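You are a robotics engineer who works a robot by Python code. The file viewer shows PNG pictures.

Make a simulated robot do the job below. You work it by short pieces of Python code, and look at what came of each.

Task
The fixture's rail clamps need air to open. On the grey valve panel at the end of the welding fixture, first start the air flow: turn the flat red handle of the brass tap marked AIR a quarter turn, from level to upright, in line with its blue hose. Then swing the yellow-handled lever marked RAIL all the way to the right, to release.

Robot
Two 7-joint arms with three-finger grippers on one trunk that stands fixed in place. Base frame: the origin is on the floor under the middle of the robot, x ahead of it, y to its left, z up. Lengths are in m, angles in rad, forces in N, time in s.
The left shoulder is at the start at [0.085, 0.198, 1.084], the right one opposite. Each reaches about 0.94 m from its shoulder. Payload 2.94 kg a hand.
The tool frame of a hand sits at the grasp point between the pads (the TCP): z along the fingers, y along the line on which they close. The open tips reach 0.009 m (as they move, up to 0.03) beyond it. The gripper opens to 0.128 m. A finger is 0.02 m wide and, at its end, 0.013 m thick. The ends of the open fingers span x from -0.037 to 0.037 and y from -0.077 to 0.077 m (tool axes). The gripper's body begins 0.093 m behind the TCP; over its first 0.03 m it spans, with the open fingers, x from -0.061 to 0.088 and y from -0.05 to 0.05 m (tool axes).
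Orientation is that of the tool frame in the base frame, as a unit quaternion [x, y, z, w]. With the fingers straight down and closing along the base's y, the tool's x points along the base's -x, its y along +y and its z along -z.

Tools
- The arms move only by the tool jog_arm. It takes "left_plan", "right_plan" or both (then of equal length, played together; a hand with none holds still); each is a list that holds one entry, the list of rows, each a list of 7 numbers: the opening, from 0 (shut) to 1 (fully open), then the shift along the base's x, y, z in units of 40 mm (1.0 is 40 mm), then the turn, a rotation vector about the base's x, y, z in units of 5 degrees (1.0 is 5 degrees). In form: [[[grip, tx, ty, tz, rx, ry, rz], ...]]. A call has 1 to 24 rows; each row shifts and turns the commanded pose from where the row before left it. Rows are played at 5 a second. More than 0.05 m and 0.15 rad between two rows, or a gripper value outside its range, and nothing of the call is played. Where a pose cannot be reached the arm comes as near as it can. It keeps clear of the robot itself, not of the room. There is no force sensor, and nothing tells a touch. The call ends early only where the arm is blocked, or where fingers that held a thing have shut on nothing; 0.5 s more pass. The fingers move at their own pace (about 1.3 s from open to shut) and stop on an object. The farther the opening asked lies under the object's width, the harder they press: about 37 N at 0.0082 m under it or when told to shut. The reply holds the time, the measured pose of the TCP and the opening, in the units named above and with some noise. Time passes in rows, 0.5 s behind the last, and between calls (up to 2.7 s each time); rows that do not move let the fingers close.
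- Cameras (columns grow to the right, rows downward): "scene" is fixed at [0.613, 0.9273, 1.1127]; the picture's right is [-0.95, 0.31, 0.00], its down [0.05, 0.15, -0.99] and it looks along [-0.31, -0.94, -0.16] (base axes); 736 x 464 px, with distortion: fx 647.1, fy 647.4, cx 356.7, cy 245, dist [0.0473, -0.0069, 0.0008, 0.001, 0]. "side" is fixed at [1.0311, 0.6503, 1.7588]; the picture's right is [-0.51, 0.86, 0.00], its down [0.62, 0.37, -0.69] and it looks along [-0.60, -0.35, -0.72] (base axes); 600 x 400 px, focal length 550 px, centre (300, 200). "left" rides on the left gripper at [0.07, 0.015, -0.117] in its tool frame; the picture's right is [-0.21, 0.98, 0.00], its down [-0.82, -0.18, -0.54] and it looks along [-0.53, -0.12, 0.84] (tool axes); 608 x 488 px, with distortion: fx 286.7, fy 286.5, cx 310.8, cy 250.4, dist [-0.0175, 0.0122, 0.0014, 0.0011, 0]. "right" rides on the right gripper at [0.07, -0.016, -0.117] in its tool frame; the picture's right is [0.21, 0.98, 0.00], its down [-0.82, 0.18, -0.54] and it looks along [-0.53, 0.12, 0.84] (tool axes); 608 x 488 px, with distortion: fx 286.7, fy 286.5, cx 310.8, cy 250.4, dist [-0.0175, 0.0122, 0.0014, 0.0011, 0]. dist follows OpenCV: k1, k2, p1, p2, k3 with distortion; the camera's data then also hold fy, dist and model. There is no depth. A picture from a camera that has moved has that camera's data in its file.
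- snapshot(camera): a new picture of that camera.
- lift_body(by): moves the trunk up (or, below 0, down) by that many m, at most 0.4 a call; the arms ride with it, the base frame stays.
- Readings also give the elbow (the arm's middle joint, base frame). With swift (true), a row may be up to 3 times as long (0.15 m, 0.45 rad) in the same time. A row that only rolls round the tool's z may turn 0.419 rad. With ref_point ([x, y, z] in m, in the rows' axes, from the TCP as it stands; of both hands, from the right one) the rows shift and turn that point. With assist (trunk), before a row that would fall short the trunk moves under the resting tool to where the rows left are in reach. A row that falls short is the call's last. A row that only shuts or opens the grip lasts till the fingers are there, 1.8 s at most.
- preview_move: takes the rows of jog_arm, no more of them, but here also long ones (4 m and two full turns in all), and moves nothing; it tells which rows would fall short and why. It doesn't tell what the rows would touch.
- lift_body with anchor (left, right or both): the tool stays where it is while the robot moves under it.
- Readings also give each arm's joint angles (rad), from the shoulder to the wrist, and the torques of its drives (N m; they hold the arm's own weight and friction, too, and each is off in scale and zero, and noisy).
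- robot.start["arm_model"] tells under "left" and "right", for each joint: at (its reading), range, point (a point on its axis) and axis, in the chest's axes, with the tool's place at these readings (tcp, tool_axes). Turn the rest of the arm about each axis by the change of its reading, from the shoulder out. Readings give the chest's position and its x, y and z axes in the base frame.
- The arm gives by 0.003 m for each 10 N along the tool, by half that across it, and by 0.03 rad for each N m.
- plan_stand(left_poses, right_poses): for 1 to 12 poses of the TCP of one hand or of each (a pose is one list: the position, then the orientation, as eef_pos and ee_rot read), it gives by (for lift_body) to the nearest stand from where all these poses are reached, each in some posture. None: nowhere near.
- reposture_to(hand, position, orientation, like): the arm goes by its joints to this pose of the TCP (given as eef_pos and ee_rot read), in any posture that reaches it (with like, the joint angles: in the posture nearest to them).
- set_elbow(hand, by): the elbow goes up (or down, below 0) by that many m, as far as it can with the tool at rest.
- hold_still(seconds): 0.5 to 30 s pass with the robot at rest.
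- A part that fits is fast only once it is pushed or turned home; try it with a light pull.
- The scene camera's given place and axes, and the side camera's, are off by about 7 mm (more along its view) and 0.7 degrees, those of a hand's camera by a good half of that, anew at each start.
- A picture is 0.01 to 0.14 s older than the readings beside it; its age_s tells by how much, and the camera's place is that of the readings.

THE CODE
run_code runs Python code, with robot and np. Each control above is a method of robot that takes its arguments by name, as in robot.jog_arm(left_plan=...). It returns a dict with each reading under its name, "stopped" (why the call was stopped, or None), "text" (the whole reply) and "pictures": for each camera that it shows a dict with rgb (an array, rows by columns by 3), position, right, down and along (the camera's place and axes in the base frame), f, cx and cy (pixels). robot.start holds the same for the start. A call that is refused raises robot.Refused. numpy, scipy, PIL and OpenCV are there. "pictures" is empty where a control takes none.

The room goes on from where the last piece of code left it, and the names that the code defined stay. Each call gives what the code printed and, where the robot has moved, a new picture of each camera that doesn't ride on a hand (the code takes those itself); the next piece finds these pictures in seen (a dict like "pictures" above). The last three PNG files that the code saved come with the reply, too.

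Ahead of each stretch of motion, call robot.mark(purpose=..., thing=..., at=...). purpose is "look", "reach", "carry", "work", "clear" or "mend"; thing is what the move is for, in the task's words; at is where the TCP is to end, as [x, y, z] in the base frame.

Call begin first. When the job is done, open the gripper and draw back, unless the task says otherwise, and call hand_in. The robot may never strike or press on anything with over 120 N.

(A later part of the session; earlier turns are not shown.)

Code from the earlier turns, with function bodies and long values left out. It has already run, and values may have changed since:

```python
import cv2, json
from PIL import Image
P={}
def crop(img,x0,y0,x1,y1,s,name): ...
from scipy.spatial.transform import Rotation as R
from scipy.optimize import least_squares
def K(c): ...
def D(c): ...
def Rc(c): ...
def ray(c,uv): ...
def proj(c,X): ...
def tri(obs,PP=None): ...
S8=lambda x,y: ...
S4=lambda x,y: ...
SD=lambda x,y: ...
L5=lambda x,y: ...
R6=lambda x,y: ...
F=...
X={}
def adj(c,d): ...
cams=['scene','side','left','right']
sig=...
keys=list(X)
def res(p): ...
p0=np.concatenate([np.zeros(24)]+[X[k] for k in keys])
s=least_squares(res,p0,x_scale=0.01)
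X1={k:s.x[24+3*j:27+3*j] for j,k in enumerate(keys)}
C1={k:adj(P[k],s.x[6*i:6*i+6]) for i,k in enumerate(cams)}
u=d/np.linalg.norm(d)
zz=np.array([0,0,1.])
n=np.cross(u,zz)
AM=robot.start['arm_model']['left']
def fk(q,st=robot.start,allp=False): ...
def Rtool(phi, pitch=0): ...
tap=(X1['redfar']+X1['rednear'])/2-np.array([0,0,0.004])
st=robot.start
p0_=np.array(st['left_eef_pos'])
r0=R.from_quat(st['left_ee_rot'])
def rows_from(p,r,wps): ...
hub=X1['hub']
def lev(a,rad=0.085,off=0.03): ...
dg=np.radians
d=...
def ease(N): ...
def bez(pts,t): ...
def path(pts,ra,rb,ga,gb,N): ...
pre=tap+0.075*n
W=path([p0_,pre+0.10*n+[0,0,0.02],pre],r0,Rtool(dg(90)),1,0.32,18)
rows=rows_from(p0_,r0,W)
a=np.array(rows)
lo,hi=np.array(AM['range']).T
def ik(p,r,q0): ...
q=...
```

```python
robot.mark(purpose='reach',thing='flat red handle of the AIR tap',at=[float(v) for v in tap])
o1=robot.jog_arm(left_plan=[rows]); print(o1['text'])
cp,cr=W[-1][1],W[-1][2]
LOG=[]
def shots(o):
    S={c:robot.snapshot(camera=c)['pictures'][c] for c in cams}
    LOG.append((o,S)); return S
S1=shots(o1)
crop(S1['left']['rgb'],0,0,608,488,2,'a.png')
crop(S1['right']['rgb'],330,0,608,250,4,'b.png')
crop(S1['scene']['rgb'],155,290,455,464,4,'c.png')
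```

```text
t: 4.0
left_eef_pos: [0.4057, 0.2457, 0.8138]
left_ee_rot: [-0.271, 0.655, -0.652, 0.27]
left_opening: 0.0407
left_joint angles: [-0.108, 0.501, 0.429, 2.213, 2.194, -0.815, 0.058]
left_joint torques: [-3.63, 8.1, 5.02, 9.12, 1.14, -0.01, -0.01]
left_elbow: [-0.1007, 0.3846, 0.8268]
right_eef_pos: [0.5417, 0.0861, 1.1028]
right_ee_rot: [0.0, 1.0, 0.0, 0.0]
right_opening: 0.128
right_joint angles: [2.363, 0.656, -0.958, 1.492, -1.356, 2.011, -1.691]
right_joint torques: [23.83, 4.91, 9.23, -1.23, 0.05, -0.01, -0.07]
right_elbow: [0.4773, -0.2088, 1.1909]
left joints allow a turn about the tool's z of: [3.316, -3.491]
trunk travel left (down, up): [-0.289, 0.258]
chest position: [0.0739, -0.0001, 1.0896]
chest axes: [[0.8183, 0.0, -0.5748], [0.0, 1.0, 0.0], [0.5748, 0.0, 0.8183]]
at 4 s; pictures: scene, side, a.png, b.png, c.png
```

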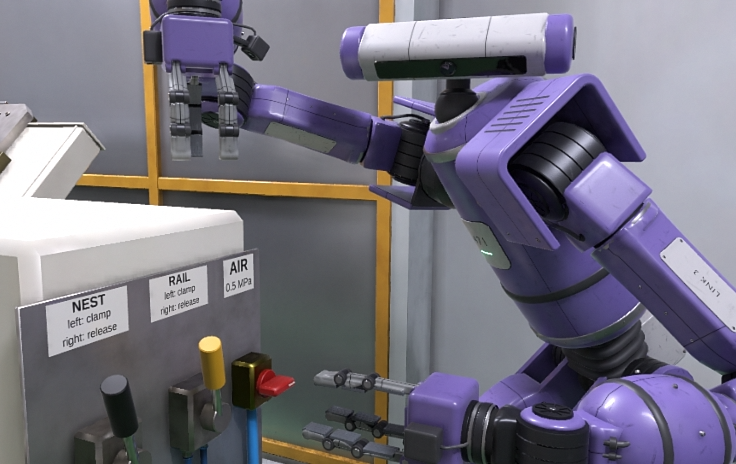

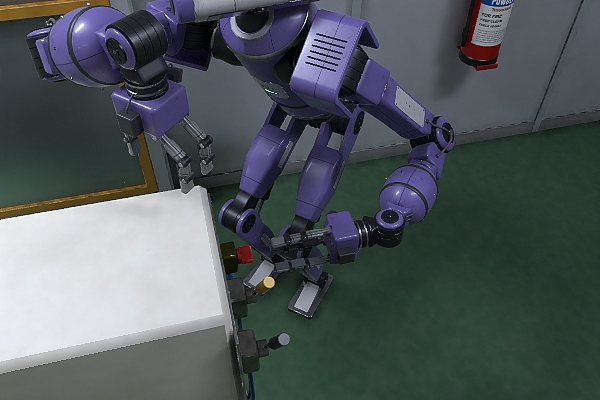

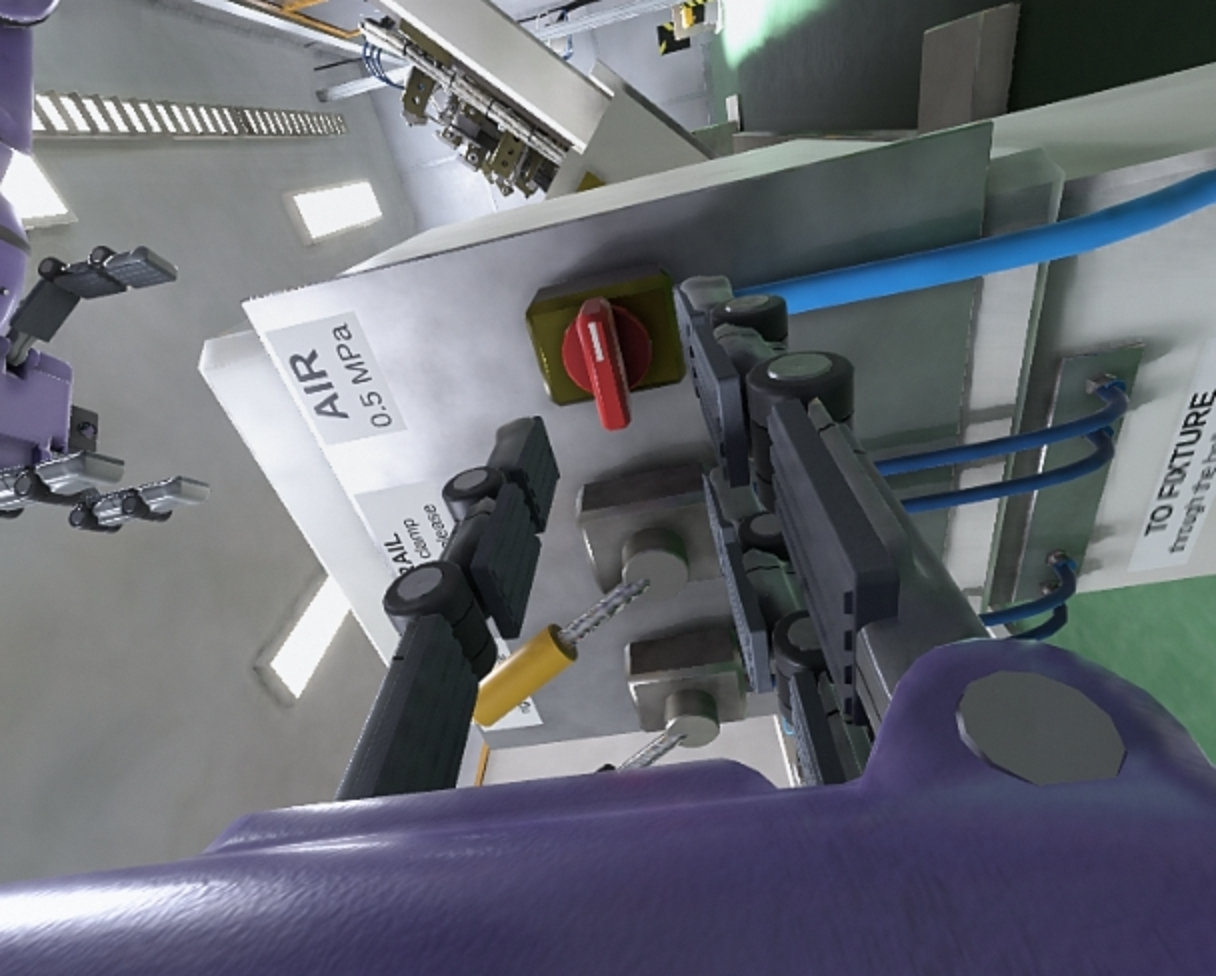

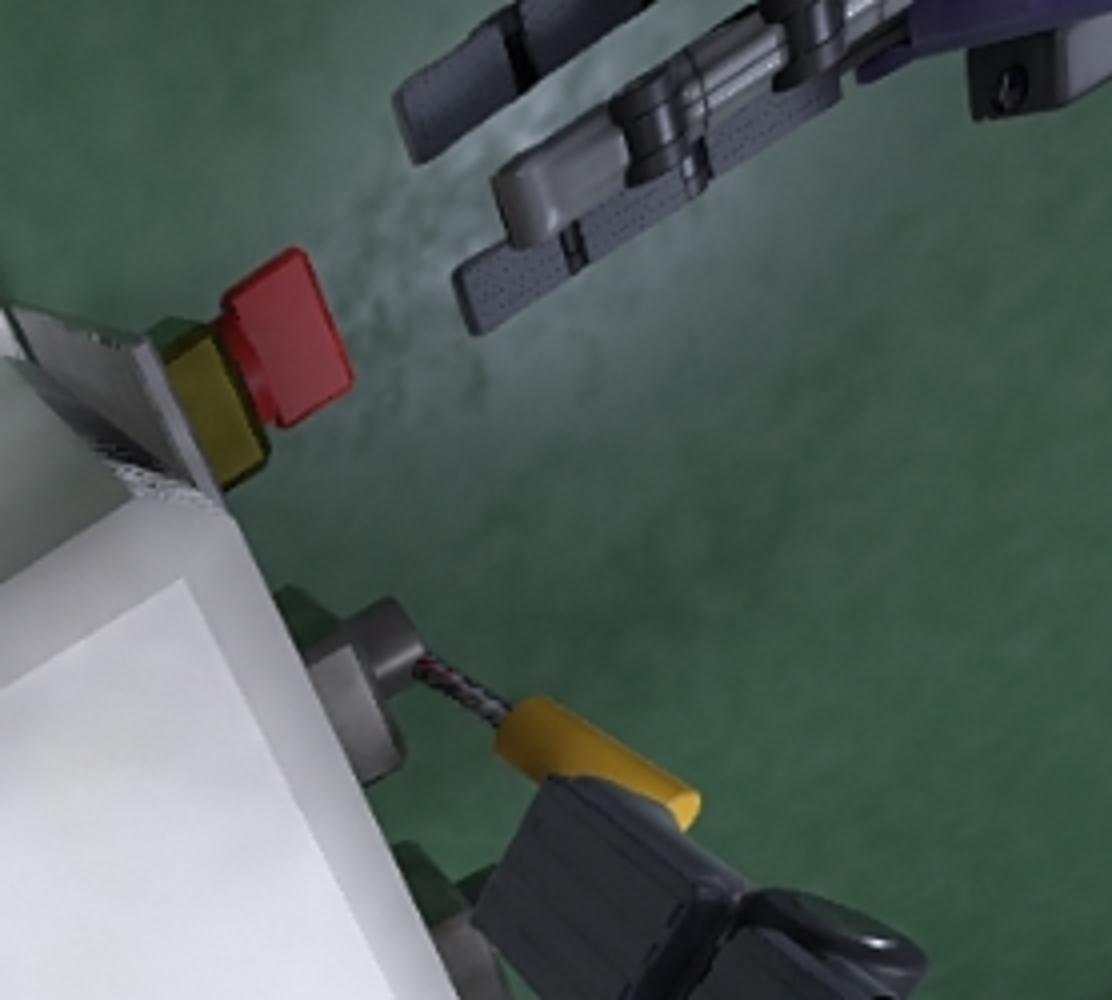

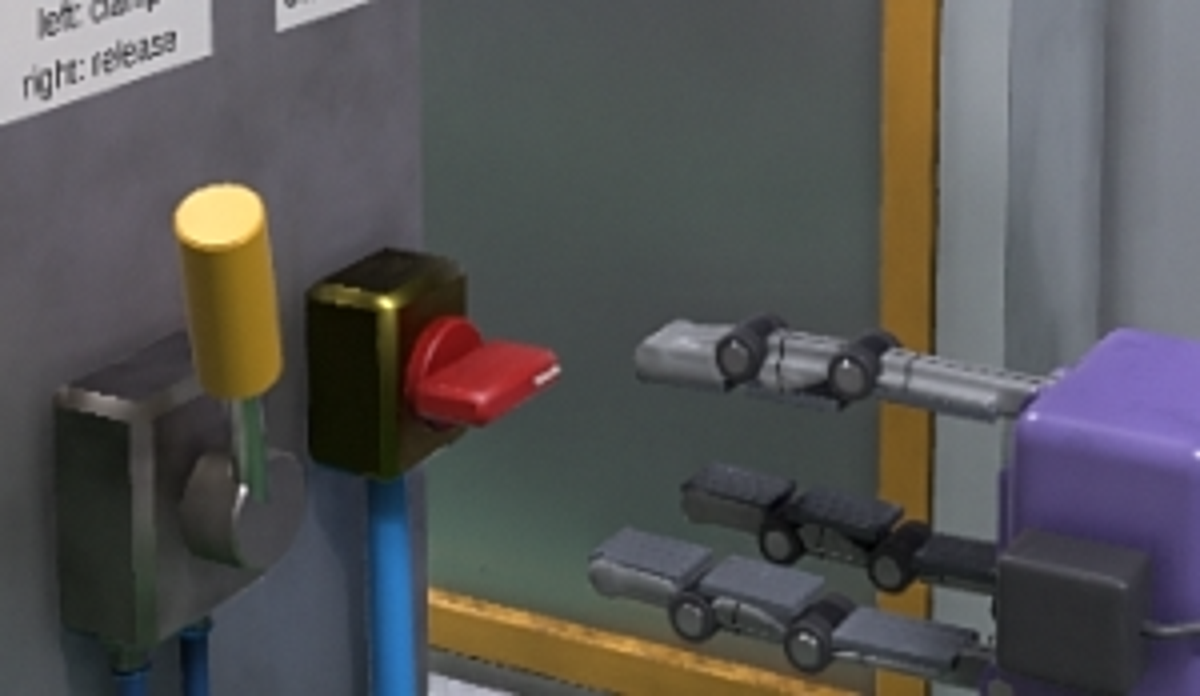

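```python
def avg(c,N=6):
    ps=[robot.snapshot(camera=c)['pictures'][c] for _ in range(N)]
    o=dict(ps[0]); o['rgb']=np.mean([p['rgb'] for p in ps],0).round().astype(np.uint8)
    for k in('position','right','down','along'): o[k]=np.mean([p[k] for p in ps],0)
    print(c,np.std([p['position'] for p in ps],0).round(5),o['position'])
    return o
A1={c:avg(c,3) for c in ['left','right','scene']}
crop(A1['left']['rgb'],230,120,390,310,7,'a.png')
crop(A1['right']['rgb'],360,0,520,130,8,'b.png')
crop(A1['scene']['rgb'],225,345,385,455,8,'c.png')
```

```text
left [0. 0. 0.] [0.2738 0.28   0.7986]
right [0. 0. 0.] [0.4723 0.0709 1.2204]
scene [0. 0. 0.] [0.613  0.9273 1.1127]
at 4 s; pictures: a.png, b.png, c.png
```

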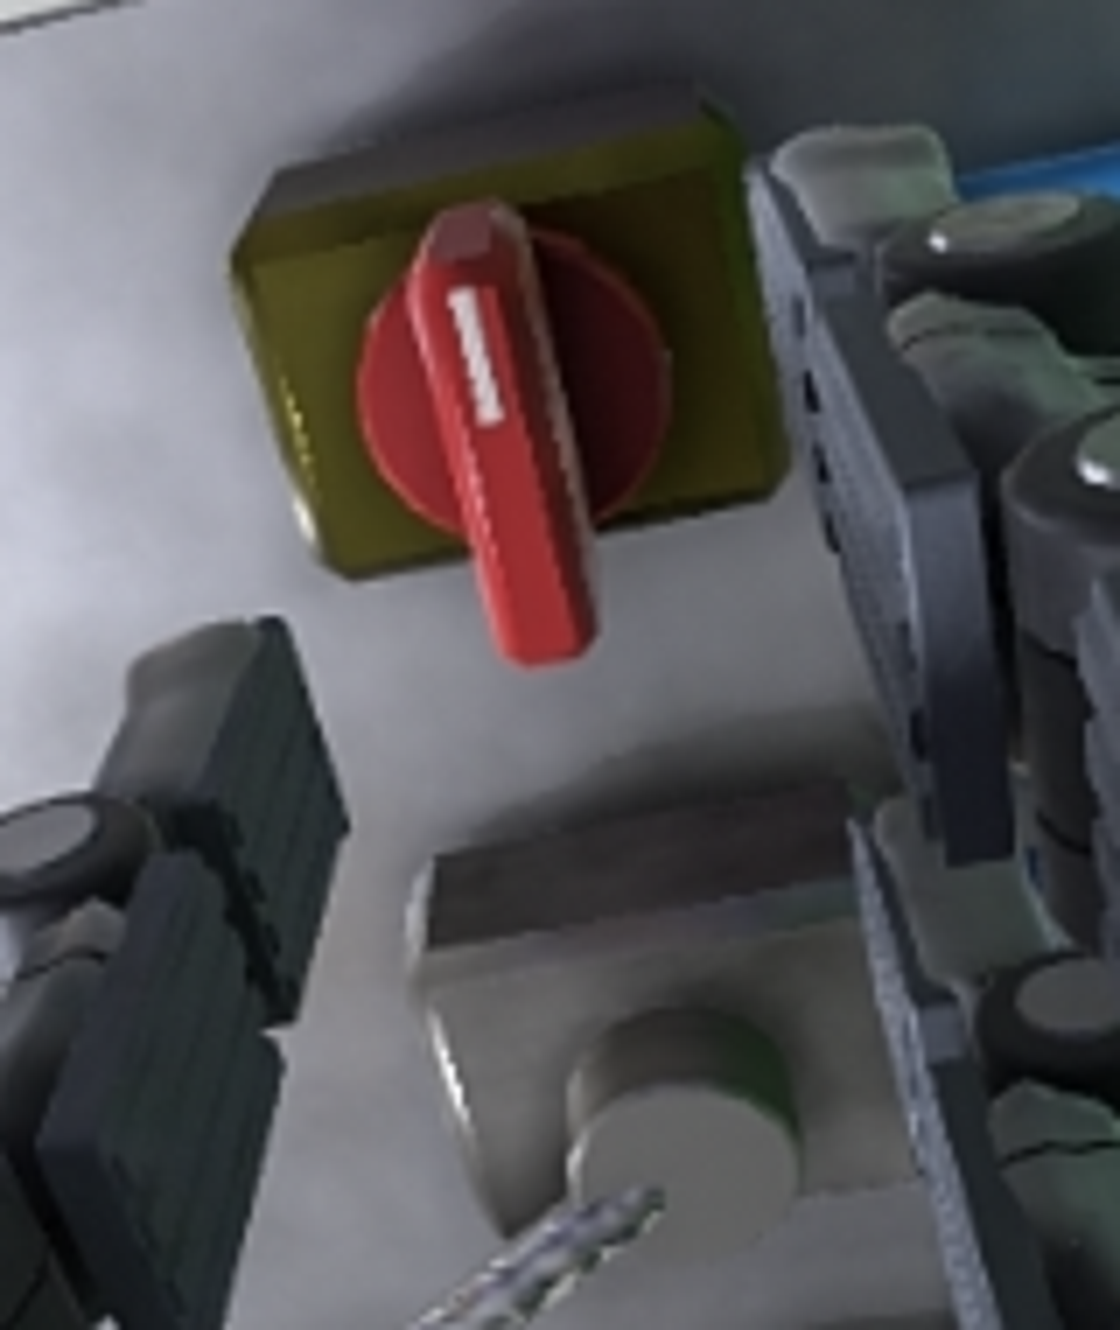

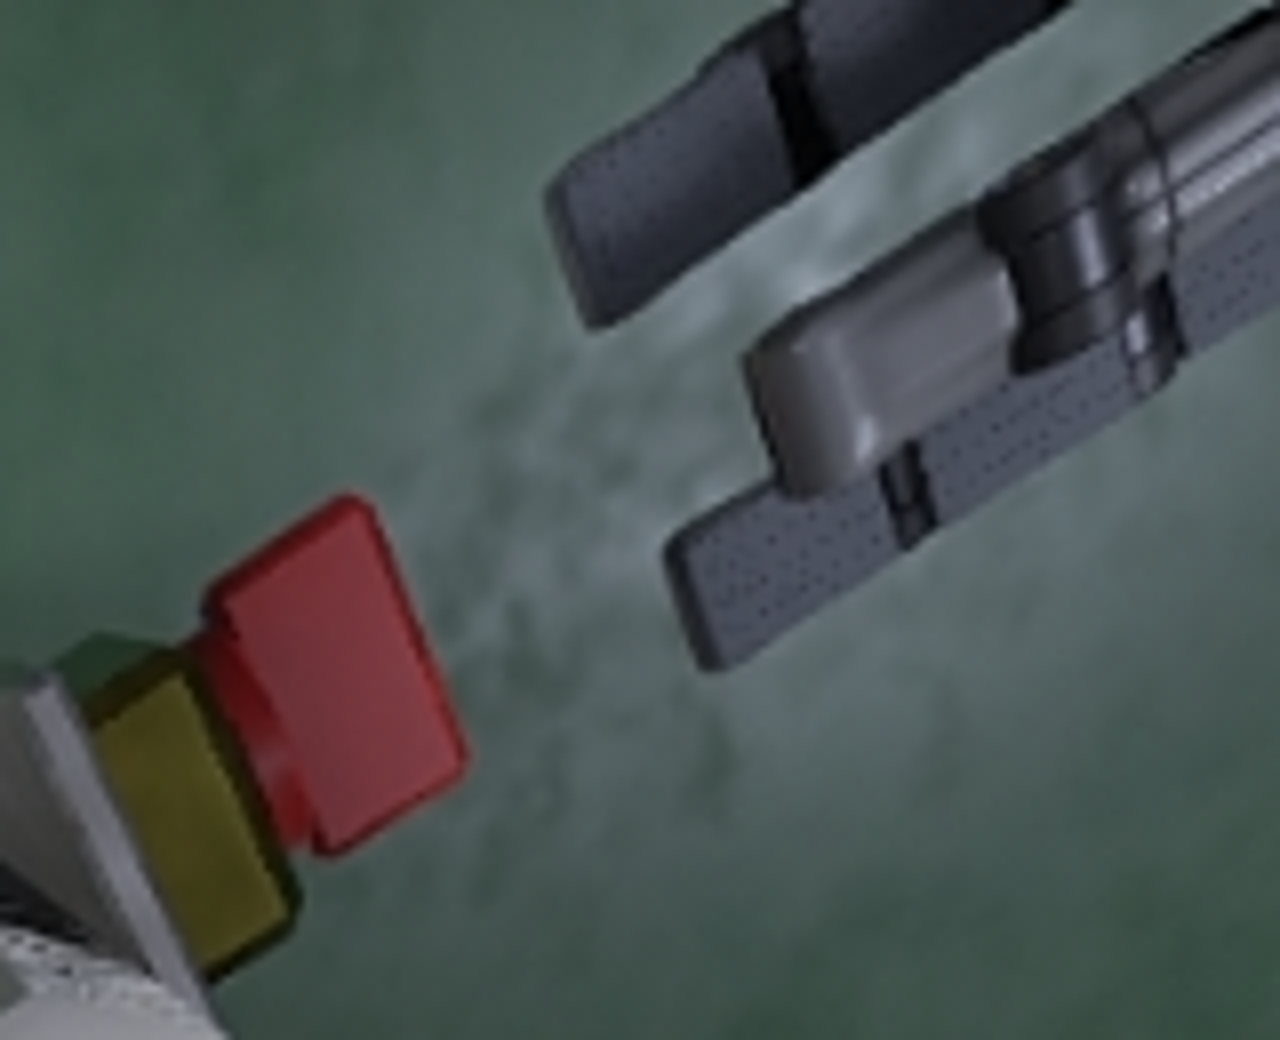

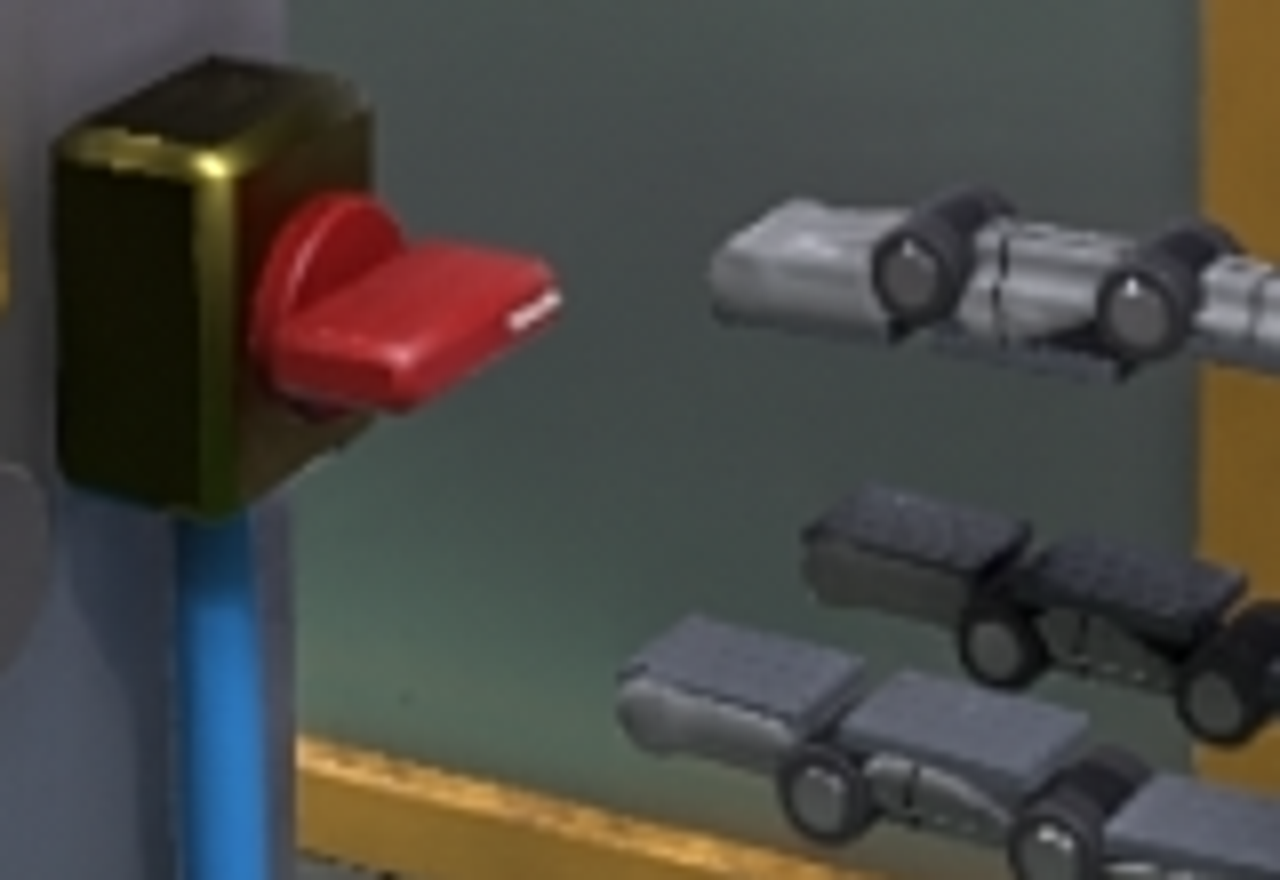

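```python
crop(A1['left']['rgb'],110,135,250,275,8,'a.png')
crop(A1['left']['rgb'],220,220,400,400,7,'b.png')
crop(S1['side']['rgb'],210,215,340,320,9,'c.png')
```

```text
at 4 s; pictures: a.png, b.png, c.png
```

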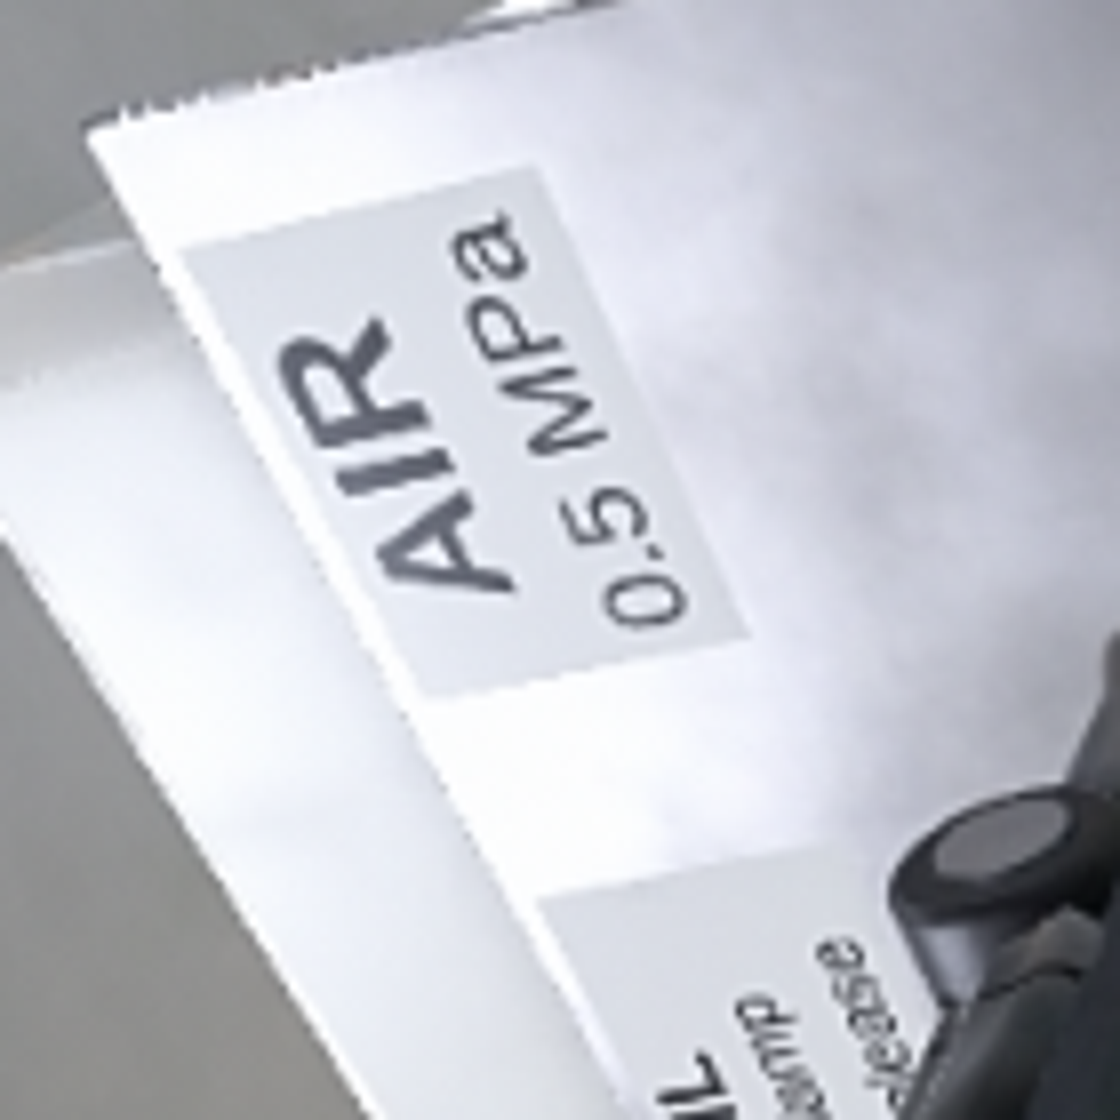

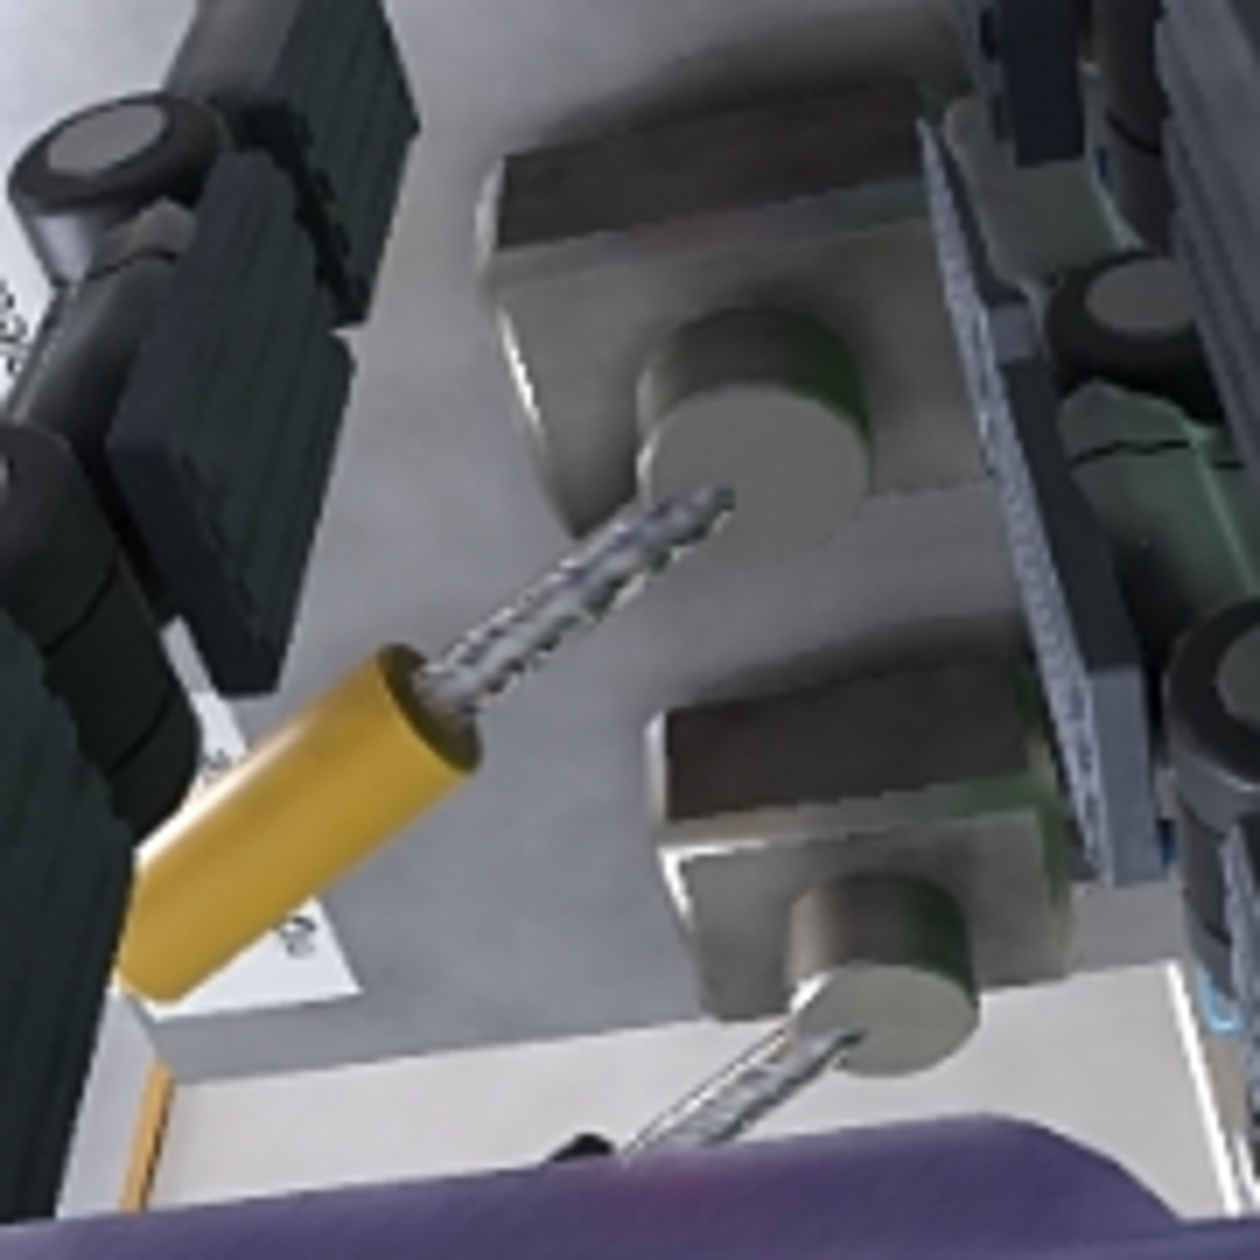

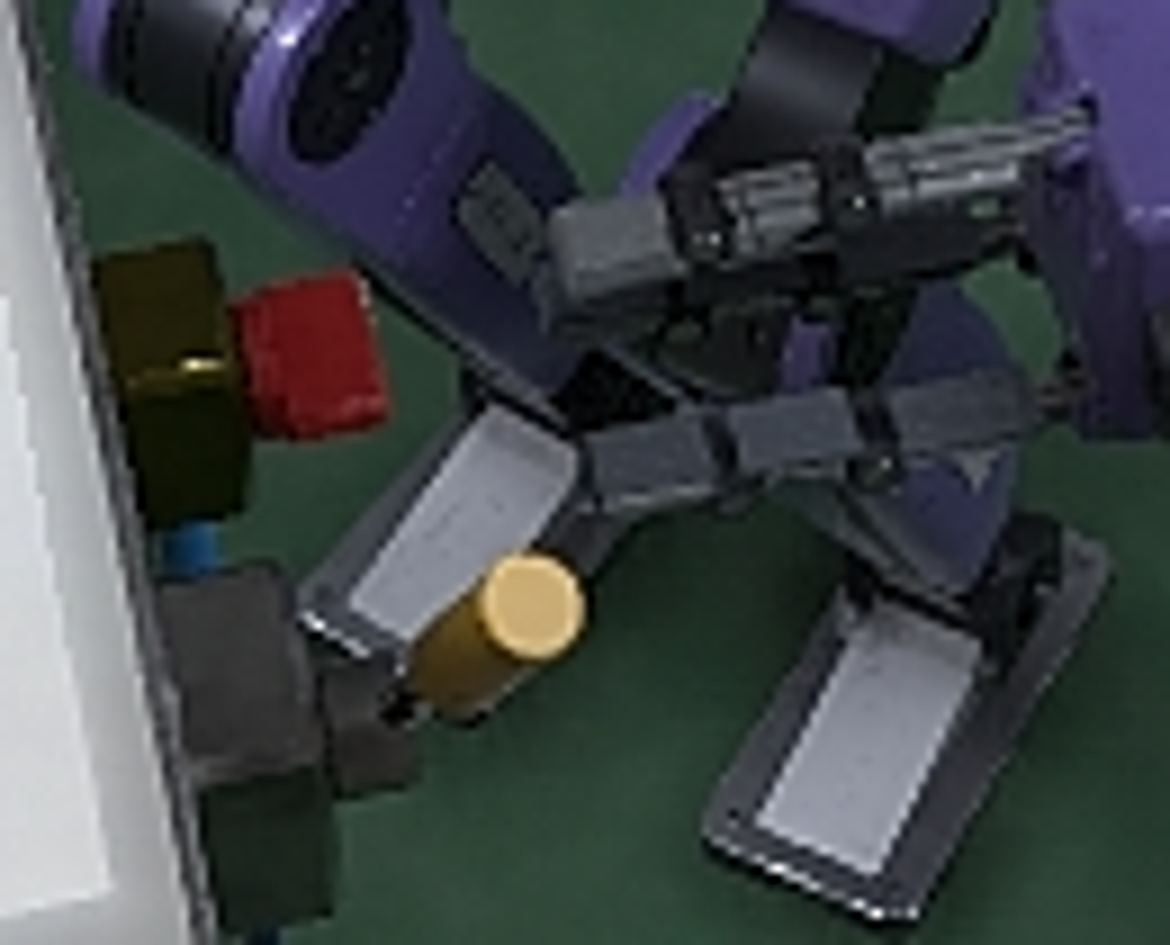

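```python
Sc=lambda x,y:(225+x/8,345+y/8)
Rr=lambda x,y:(360+x/8,y/8)
La=lambda x,y:(230+x/7,120+y/7)
Lb=lambda x,y:(110+x/8,135+y/8)
Lc=lambda x,y:(220+x/7,220+y/7)
Sd=lambda x,y:(210+x/9,215+y/9)
V={'scene':(P['scene'],0),'side':(P['side'],1),'left':(P['left'],2),'right':(P['right'],3),'left1':(A1['left'],2),'right1':(A1['right'],3)}
G={k:dict(v) for k,v in F.items()}
G['air_tl']['left1']=Lb(425,702);G['air_bl']['left1']=Lb(751,635)
G['air_tr']=dict(scene=S4(1013,94),left1=Lb(178,250));G['air_br']=dict(scene=S4(1016,233),left1=Lb(537,164))
G['rail_tr']=dict(scene=S4(828,140),left1=Lb(536,900))
G['nest_bl']=dict(scene=S4(196,508),left1=Lc(360,991))
G['hub']['left1']=Lc(752,474);G['ybot']['left1']=Lc(430,708)
G['hub2']=dict(left=L5(1170,577),left1=Lc(884,1018))
G['w1']=dict(left1=La(463,290),scene=Sc(558,297),left=L5(408,224))
G['w2']=dict(left1=La(490,424),scene=Sc(510,325),left=L5(461,240))
G['panel_tr']['left1']=Lb(85,133)
onpanel=['air_tl','air_bl','air_tr','air_br','rail_tr','nest_bl','rail_bl','nest_br']
T1p=np.array(o1['left_eef_pos']);T1r=R.from_quat(o1['left_ee_rot'])
g=o1['left_opening']/2
# finger corners: (xkind, side, tip/rear)
FO=[(('-o',1,0),'scene',Sc(618,668)),(('-i',1,0),'scene',Sc(695,614)),(('-o',1,1),'scene',Sc(795,720)),(('-i',1,1),'scene',Sc(868,660)),
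(('+i',1,0),'scene',Sc(802,530)),(('+o',1,0),'scene',Sc(868,483)),(('+i',1,1),'scene',Sc(968,570)),(('+o',1,1),'scene',Sc(1030,522)),
(('+o',1,0),'right1',Rr(563,172)),(('+i',1,0),'right1',Rr(618,322)),(('-i',1,0),'right1',Rr(682,537)),(('-o',1,0),'right1',Rr(728,668)),(('+o',1,1),'right1',Rr(758,50)),(('+i',1,1),'right1',Rr(797,190)),(('-o',1,1),'right1',Rr(900,548)),
(('+t',-1,0),'left1',La(283,618)),(('-t',-1,0),'left1',La(350,828)),(('+o',1,0),'left1',La(748,168)),(('-i',1,0),'left1',La(848,820)),(('+o',1,1),'left1',La(908,490)),(('+i',1,1),'left1',La(948,865)),
(('-i',1,0),'side',Sd(585,438)),(('-o',1,0),'side',Sd(600,503))]
gk=list(G)
VV={k:v[0] for k,v in V.items()}
def fpt(k,e):
    xk,sd,rear=k; c,w,zt,ln,gg=e
    x={'o':c+w/2,'i':c-w/2,'t':w/2}[xk[1]]*(1 if xk[0]=='+' else -1)
    return T1p+T1r.apply([x,sd*gg,zt-rear*ln])
def res2(p,show=False):
    r=[];C={k:adj(v[0],p[6*v[1]:6*v[1]+6]) for k,v in V.items()}
    for i,k in enumerate(cams): r+=list(p[6*i:6*i+6]/sig[k])
    e=p[24:29];yaw,d0=p[29:31];nn=np.array([np.cos(yaw),np.sin(yaw),0])
    r.append((e[4]-g)/0.001)
    XX={k:p[31+3*j:34+3*j] for j,k in enumerate(gk)}
    for k in gk:
        for c,uv in G[k].items():
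            s=1.5 if (k in('hub','ybot','panel_tr','panel_tl','redfar','rednear') and c!='left1') else 0.5
            r+=list((proj(C[c],XX[k])[0]-uv)/s)
    for k in onpanel: r.append((XX[k]@nn-d0)/0.0003)
    for a,b in[('ytop','btop'),('hub','hub2'),('w1','w2')]:
        r.append((XX[a]-XX[b])@nn/.0005);r.append((XX[a]-XX[b])[2]/.0005)
    for a,b in[('air_tl','air_tr'),('air_tl','rail_tr'),('air_bl','air_br'),('air_bl','nest_bl'),('rail_bl','nest_bl'),('nest_br','nest_bl')]: r.append((XX[a]-XX[b])[2]/.0005)
    for k,c,uv in FO:
        er=proj(C[c],fpt(k,e))[0]-uv; r+=list(er/0.7)
        if show: print(k,c,er.round(1))
    if show: return C,XX,nn,d0
    return np.array(r)
pp=np.concatenate([s.x[:24],[.027,.02,.028,.03,g],[np.arctan2(n[1],n[0]),X1['air_tl']@n]]+[tri(G[k],VV)[0] for k in gk])
s2=least_squares(res2,pp,x_scale=.01,loss='soft_l1')
C2,X2,n2,d0=res2(s2.x,True);u2=np.cross(zz,n2)
print(s2.cost,s2.x[:24].reshape(4,6).round(4),s2.x[24:29].round(4),n2,u2,np.degrees(s2.x[29]))
pc=lambda x:np.round([x@u2,x@n2-d0,x[2]],4)
for k in gk: print(k,pc(X2[k]),{c:(proj(C2[c],X2[k])[0]-uv).round(1).tolist() for c,uv in G[k].items()})
print('tcp',pc(T1p),'cmd',pc(cp))
```

```text
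('-o', 1, 0) scene [-0.   0.5]
('-i', 1, 0) scene [-0.3  0.2]
('-o', 1, 1) scene [ 0.  -0.8]
('-i', 1, 1) scene [-0.1 -0.6]
('+i', 1, 0) scene [-0.2  0.7]
('+o', 1, 0) scene [-0.2  0.3]
('+i', 1, 1) scene [0.3 0.2]
('+o', 1, 1) scene [ 0.5 -0.1]
('+o', 1, 0) right1 [0.  1.1]
('+i', 1, 0) right1 [-0.7  0.6]
('-i', 1, 0) right1 [ 0.1 -0.3]
('-o', 1, 0) right1 [-0.3 -0.7]
('+o', 1, 1) right1 [ 0.1 -1.4]
('+i', 1, 1) right1 [0.8 0.4]
('-o', 1, 1) right1 [ 0.7 -0.2]
('+t', -1, 0) left1 [0.1 1.8]
('-t', -1, 0) left1 [0.4 2.9]
('+o', 1, 0) left1 [1.9 2. ]
('-i', 1, 0) left1 [ 1.8 -0.7]
('+o', 1, 1) left1 [-15.7 -26.8]
('+i', 1, 1) left1 [-14.5 -34.7]
('-i', 1, 0) side [-0.4 -0.1]
('-o', 1, 0) side [0.1 0.2]
161.05895765457592 [[ 0.0029 -0.0039 -0.0063  0.0014 -0.0002 -0.006 ]
 [ 0.0025  0.0004  0.0024 -0.0087 -0.001  -0.003 ]
 [-0.0002 -0.0023 -0.0028 -0.0079 -0.0035 -0.0098]
 [-0.0018  0.0008  0.0017  0.0053 -0.0008  0.0117]] [0.0263 0.0208 0.0274 0.0291 0.0214] [-0.70849059  0.70572026  0.        ] [-0.70572026 -0.70849059  0.        ] 135.1122379942781
ytop [-0.6091  0.0775  0.9197] {'scene': [0.6, -0.1], 'side': [0.2, -0.0], 'left': [0.2, 0.1], 'right': [-0.8, 0.3]}
btop [-0.7289  0.0774  0.9197] {'scene': [0.0, 0.0], 'side': [0.1, -0.0], 'left': [0.1, -0.0]}
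redfar [-0.4381  0.0654  0.8239] {'scene': [1.0, 0.1], 'side': [-0.3, 0.4], 'left': [0.3, 1.2], 'right': [-0.2, -0.3]}
rednear [-0.4814  0.0658  0.8225] {'scene': [0.5, 0.4], 'side': [-0.1, 1.3], 'left': [-0.5, 1.2], 'right': [0.1, -0.3]}
air_bl [-4.881e-01 -1.000e-04  9.304e-01] {'scene': [0.2, 0.1], 'left1': [-0.0, 0.1]}
air_tl [-0.4883 -0.      0.9751] {'scene': [0.2, 0.1], 'left': [-0.2, 0.0], 'left1': [0.2, 0.2]}
rail_bl [-0.6079  0.      0.9305] {'scene': [-0.1, -0.2], 'left': [0.0, -0.3]}
nest_br [-0.638   0.      0.9306] {'scene': [-0.2, -0.2], 'left': [-0.1, -0.4]}
panel_tr [-0.4148 -0.002   0.9795] {'scene': [-0.1, 0.1], 'right': [0.1, 0.0], 'left1': [-0.0, -0.0]}
panel_tl [-0.751  -0.0015  0.9793] {'scene': [-0.2, 0.2], 'side': [0.1, -0.6]}
hub [-0.5629  0.0529  0.8205] {'scene': [0.2, -0.4], 'right': [0.4, -0.3], 'side': [-1.1, -0.3], 'left1': [0.2, 0.0]}
ybot [-0.5876  0.0621  0.8712] {'scene': [-1.3, -0.1], 'right': [1.6, -0.9], 'side': [-0.2, -0.3], 'left1': [0.0, -0.0]}
air_tr [-0.4287  0.      0.9751] {'scene': [-0.1, 0.0], 'left1': [-0.1, 0.0]}
air_br [-0.4285  0.      0.9302] {'scene': [-0.1, -0.2], 'left1': [-0.0, -0.0]}
rail_tr [-0.5185  0.      0.9752] {'scene': [-0.3, 0.4], 'left1': [-0.3, -0.1]}
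nest_bl [-0.7276 -0.      0.9305] {'scene': [0.0, 0.1], 'left1': [-0.0, -0.0]}
hub2 [-0.6828  0.0529  0.8204] {'left': [-0.0, 0.1], 'left1': [-0.1, -0.0]}
w1 [-0.4388  0.0666  0.82  ] {'left1': [-0.1, 0.0], 'scene': [-0.1, -0.2], 'left': [0.2, -0.5]}
w2 [-0.4523  0.0667  0.8201] {'left1': [0.5, 0.1], 'scene': [0.1, -0.1], 'left': [-0.4, 0.5]}
tcp [-0.4604  0.1404  0.8138] cmd [-0.4593  0.1405  0.8147]
at 4 s; pictures: none, as the robot has not moved
```

```python
FO=[f for f in FO if not(f[1]=='left1' and f[0][2]==1)]
s2=least_squares(res2,s2.x,x_scale=.01,loss='soft_l1')
C2,X2,n2,d0=res2(s2.x,True);u2=np.cross(zz,n2)
print(s2.cost,s2.x[:24].reshape(4,6).round(4),s2.x[24:29].round(4),n2,u2,np.degrees(s2.x[29]))
for k in gk: print(k,pc(X2[k]))
print('tcp',pc(T1p),'cmd',pc(cp))
wp=lambda a,b,c:a*u2+(b+d0)*n2+c*zz
def onn(c,uv,nv):
    o,d=ray(c,uv);return pc(o+d*((nv+d0)-o@n2)/(d@n2))
def onz(c,uv,z):
    o,d=ray(c,uv);return pc(o+d*(z-o[2])/d[2])
print('disk',onn(C2['left1'],La(515,388),.036),'ends',onn(C2['left1'],La(548,662),.066),onn(C2['left1'],La(460,283),.066))
for uv in[(360,485),(475,765),(318,865),(200,595)]: print(onz(C2['right1'],Rr(*uv),.823))
def overlay(c,img,box,sc,lines,name):
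    x0,y0,x1,y1=box
    im=np.array(Image.fromarray(img[y0:y1,x0:x1]).resize(((x1-x0)*sc,(y1-y0)*sc),Image.BICUBIC))
    for L in lines:
        q=(proj(c,np.array(L))-[x0,y0])*sc
        cv2.polylines(im,[q.round().astype(np.int32)],False,(0,255,255),1,cv2.LINE_AA)
    Image.fromarray(im).save(name)
def hbox(uc,zc,ang=0,L=.023,T=.005,n0=.036,n1=.066):
    e1=np.array([np.cos(ang),np.sin(ang)]);e2=np.array([-np.sin(ang),np.cos(ang)])
    cs=[np.array([uc,zc])+a*L*e1+b*T*e2 for a,b in[(1,1),(1,-1),(-1,-1),(-1,1),(1,1)]]
    Ls=[[wp(c[0],k,c[1]) for c in cs] for k in(n0,n1)]+[[wp(c[0],n0,c[1]),wp(c[0],n1,c[1])] for c in cs]
    Ls.append([wp(uc+.017*np.cos(t),n0,zc+.017*np.sin(t)) for t in np.linspace(0,6.29,40)])
    return Ls
Ls=hbox(-.459,.82)
overlay(C2['left1'],A1['left']['rgb'],(250,125,360,230),9,Ls,'a.png')
overlay(C2['right1'],A1['right']['rgb'],(360,45,440,125),11,Ls,'b.png')
overlay(C2['scene'],A1['scene']['rgb'],(225,345,305,415),12,Ls,'c.png')
```

```text
('-o', 1, 0) scene [0.1 0.3]
('-i', 1, 0) scene [-0.4  0.3]
('-o', 1, 1) scene [-0.3 -1.1]
('-i', 1, 1) scene [-0.7 -0.6]
('+i', 1, 0) scene [0.3 0.2]
('+o', 1, 0) scene [0.  0.2]
('+i', 1, 1) scene [ 0.3 -0.2]
('+o', 1, 1) scene [ 0.2 -0.4]
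('+o', 1, 0) right1 [0.3 1. ]
('+i', 1, 0) right1 [-0.7 -0.1]
('-i', 1, 0) right1 [0.5 0.2]
('-o', 1, 0) right1 [-0.1 -0.8]
('+o', 1, 1) right1 [-0.2 -1. ]
('+i', 1, 1) right1 [0.2 0.1]
('-o', 1, 1) right1 [0.4 0.1]
('+t', -1, 0) left1 [0.1 0.3]
('-t', -1, 0) left1 [0.1 0.5]
('+o', 1, 0) left1 [-0.1 -0.1]
('-i', 1, 0) left1 [ 0.4 -1.5]
('-i', 1, 0) side [-0.3 -0. ]
('-o', 1, 0) side [0. 0.]
22.24338756991334 [[ 0.0013 -0.0041 -0.0046  0.0009  0.0011 -0.0085]
 [ 0.0028  0.0007  0.0025 -0.0086 -0.001  -0.0036]
 [ 0.0002 -0.0003 -0.0031 -0.0036 -0.0027 -0.0078]
 [-0.0014  0.0013  0.0011  0.0052 -0.0009  0.0101]] [0.0267 0.0201 0.0272 0.0283 0.0209] [-0.70849799  0.70571283  0.        ] [-0.70571283 -0.70849799  0.        ] 135.11283868906096
ytop [-0.6095  0.0776  0.9197]
btop [-0.7292  0.0775  0.9197]
redfar [-0.4383  0.0654  0.8237]
rednear [-0.4816  0.0658  0.8224]
air_bl [-4.886e-01 -1.000e-04  9.300e-01]
air_tl [-0.4887 -0.      0.9747]
rail_bl [-0.6082  0.      0.9301]
nest_br [-6.382e-01  1.000e-04  9.301e-01]
panel_tr [-0.4152 -0.0021  0.9793]
panel_tl [-0.7511 -0.0013  0.9787]
hub [-0.5635  0.0532  0.8202]
ybot [-0.5882  0.0623  0.8709]
air_tr [-0.4291 -0.      0.9747]
air_br [-0.429   0.      0.9299]
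rail_tr [-0.5189  0.      0.9748]
nest_bl [-0.7275 -0.      0.9301]
hub2 [-0.683   0.0532  0.8201]
w1 [-0.4396  0.0669  0.8198]
w2 [-0.4531  0.067   0.8199]
tcp [-0.4604  0.1402  0.8138] cmd [-0.4593  0.1402  0.8147]
disk [-0.4597  0.036   0.8198] ends [-0.4802  0.066   0.8201] [-0.4392  0.066   0.8197]
[-0.438   0.0653  0.823 ]
[-0.4814  0.0657  0.823 ]
[-0.4811  0.0397  0.823 ]
[-0.4378  0.0399  0.823 ]
at 4 s; pictures: a.png, b.png, c.png
```

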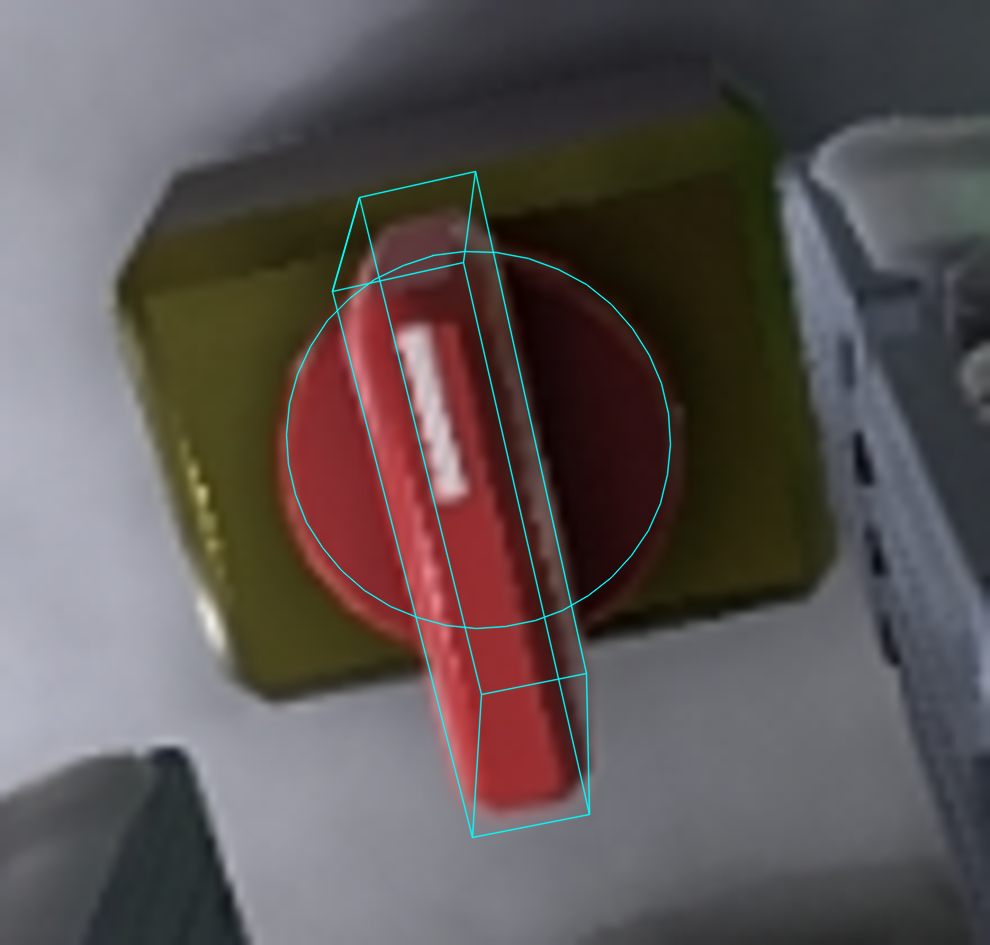

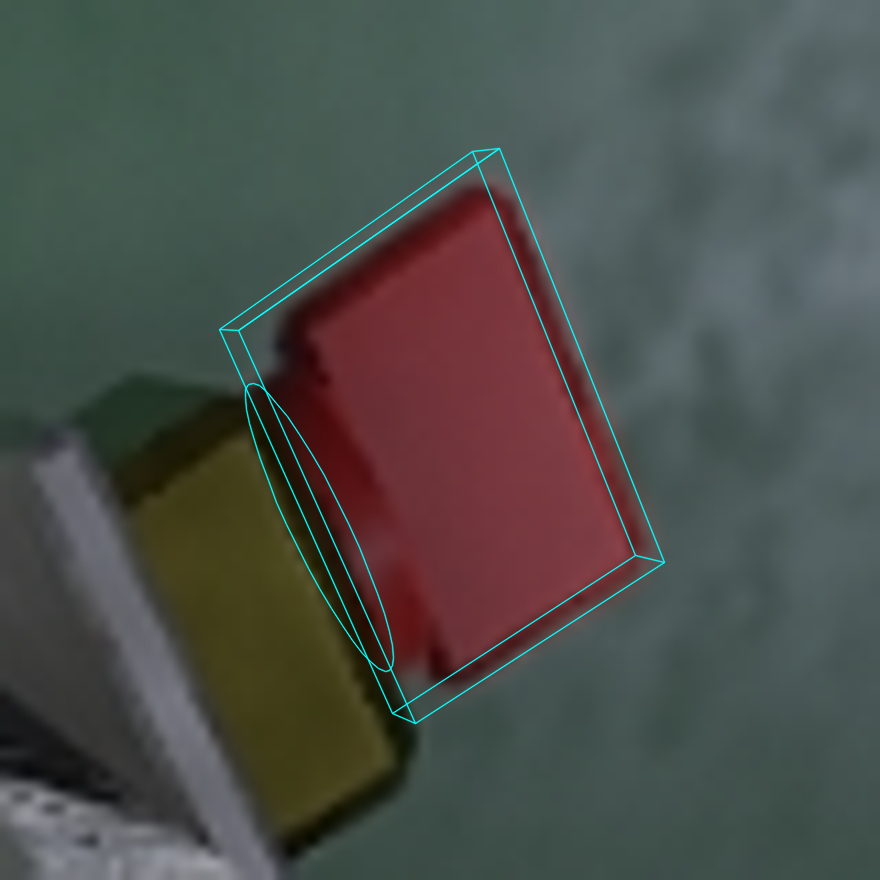

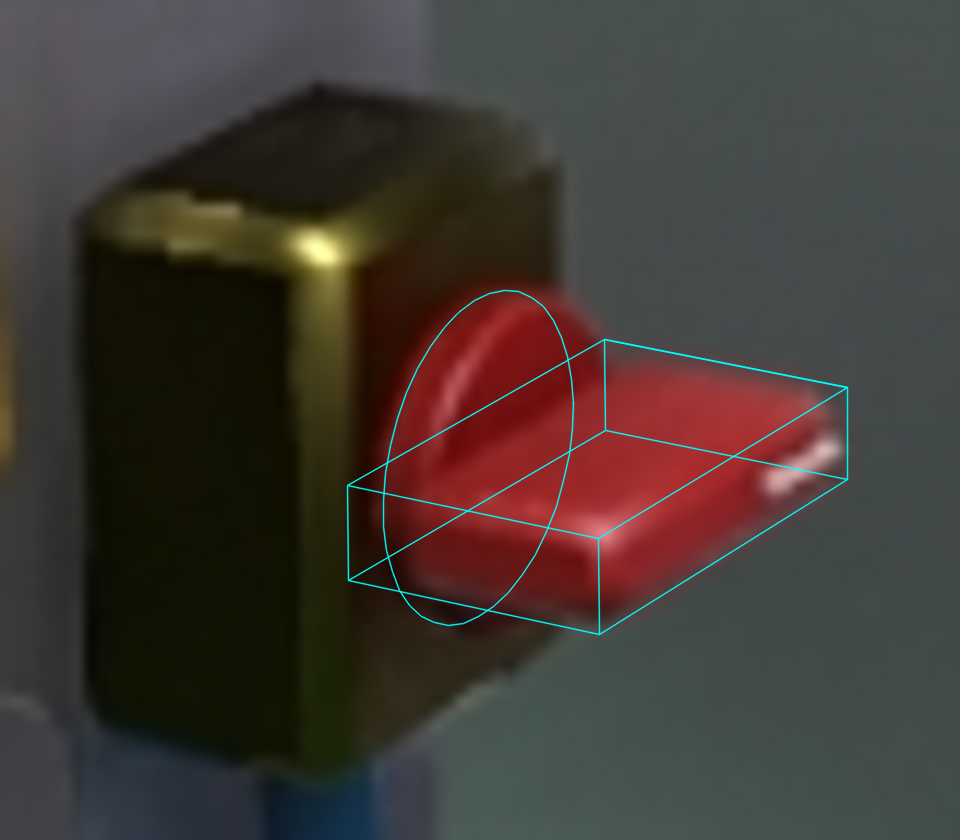

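```python
u,n=u2,n2
gp=wp(-0.4594,0.076,0.8203)
robot.mark(purpose='reach',thing='flat red handle of the AIR tap',at=[float(v) for v in gp])
W=path([cp,gp+0.04*n,gp+0.02*n,gp],cr,Rtool(dg(90)),0.32,0.24,7)
W+=[(0.0,gp,Rtool(dg(90)))]
def go(W,**kw):
    global cp,cr
    o=robot.jog_arm(left_plan=[rows_from(cp,cr,W)],**kw)
    cp,cr=W[-1][1],W[-1][2]
    rep(o); return o
def rep(o):
    M=R.from_quat(o['left_ee_rot']).as_matrix()
    print('stopped',o['stopped'],'t',o['t'],'tcp',pc(np.array(o['left_eef_pos'])),'cmd',pc(cp),'phi',np.degrees(np.arctan2(M[:,0]@u,M[2,0])).round(2),'roterr',np.degrees((cr.inv()*R.from_matrix(M)).as_rotvec()).round(2),'open',o['left_opening'])
    print(o['left_joint angles'],o['left_joint torques'],o['right_eef_pos'])
o2=go(W)
S2=shots(o2)
def views(S):
    crop(S['left']['rgb'],150,80,470,420,3,'a.png')
    crop(S['right']['rgb'],340,0,560,230,5,'b.png')
    crop(S['scene']['rgb'],155,290,405,464,5,'c.png')
views(S2)
```

```text
stopped None t 6.3 tcp [-0.4598  0.0758  0.8199] cmd [-0.4594  0.076   0.8203] phi 89.88 roterr [-0.14  0.22 -0.12] open 0.0113
[0.012, 0.585, 0.279, 2.241, 2.065, -0.628, 0.173] [1.28, 7.7, 5.33, 9.74, 1.36, 0.2, -0.13] [0.5419, 0.0861, 1.1027]
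at 6 s; pictures: scene, side, a.png, b.png, c.png
```

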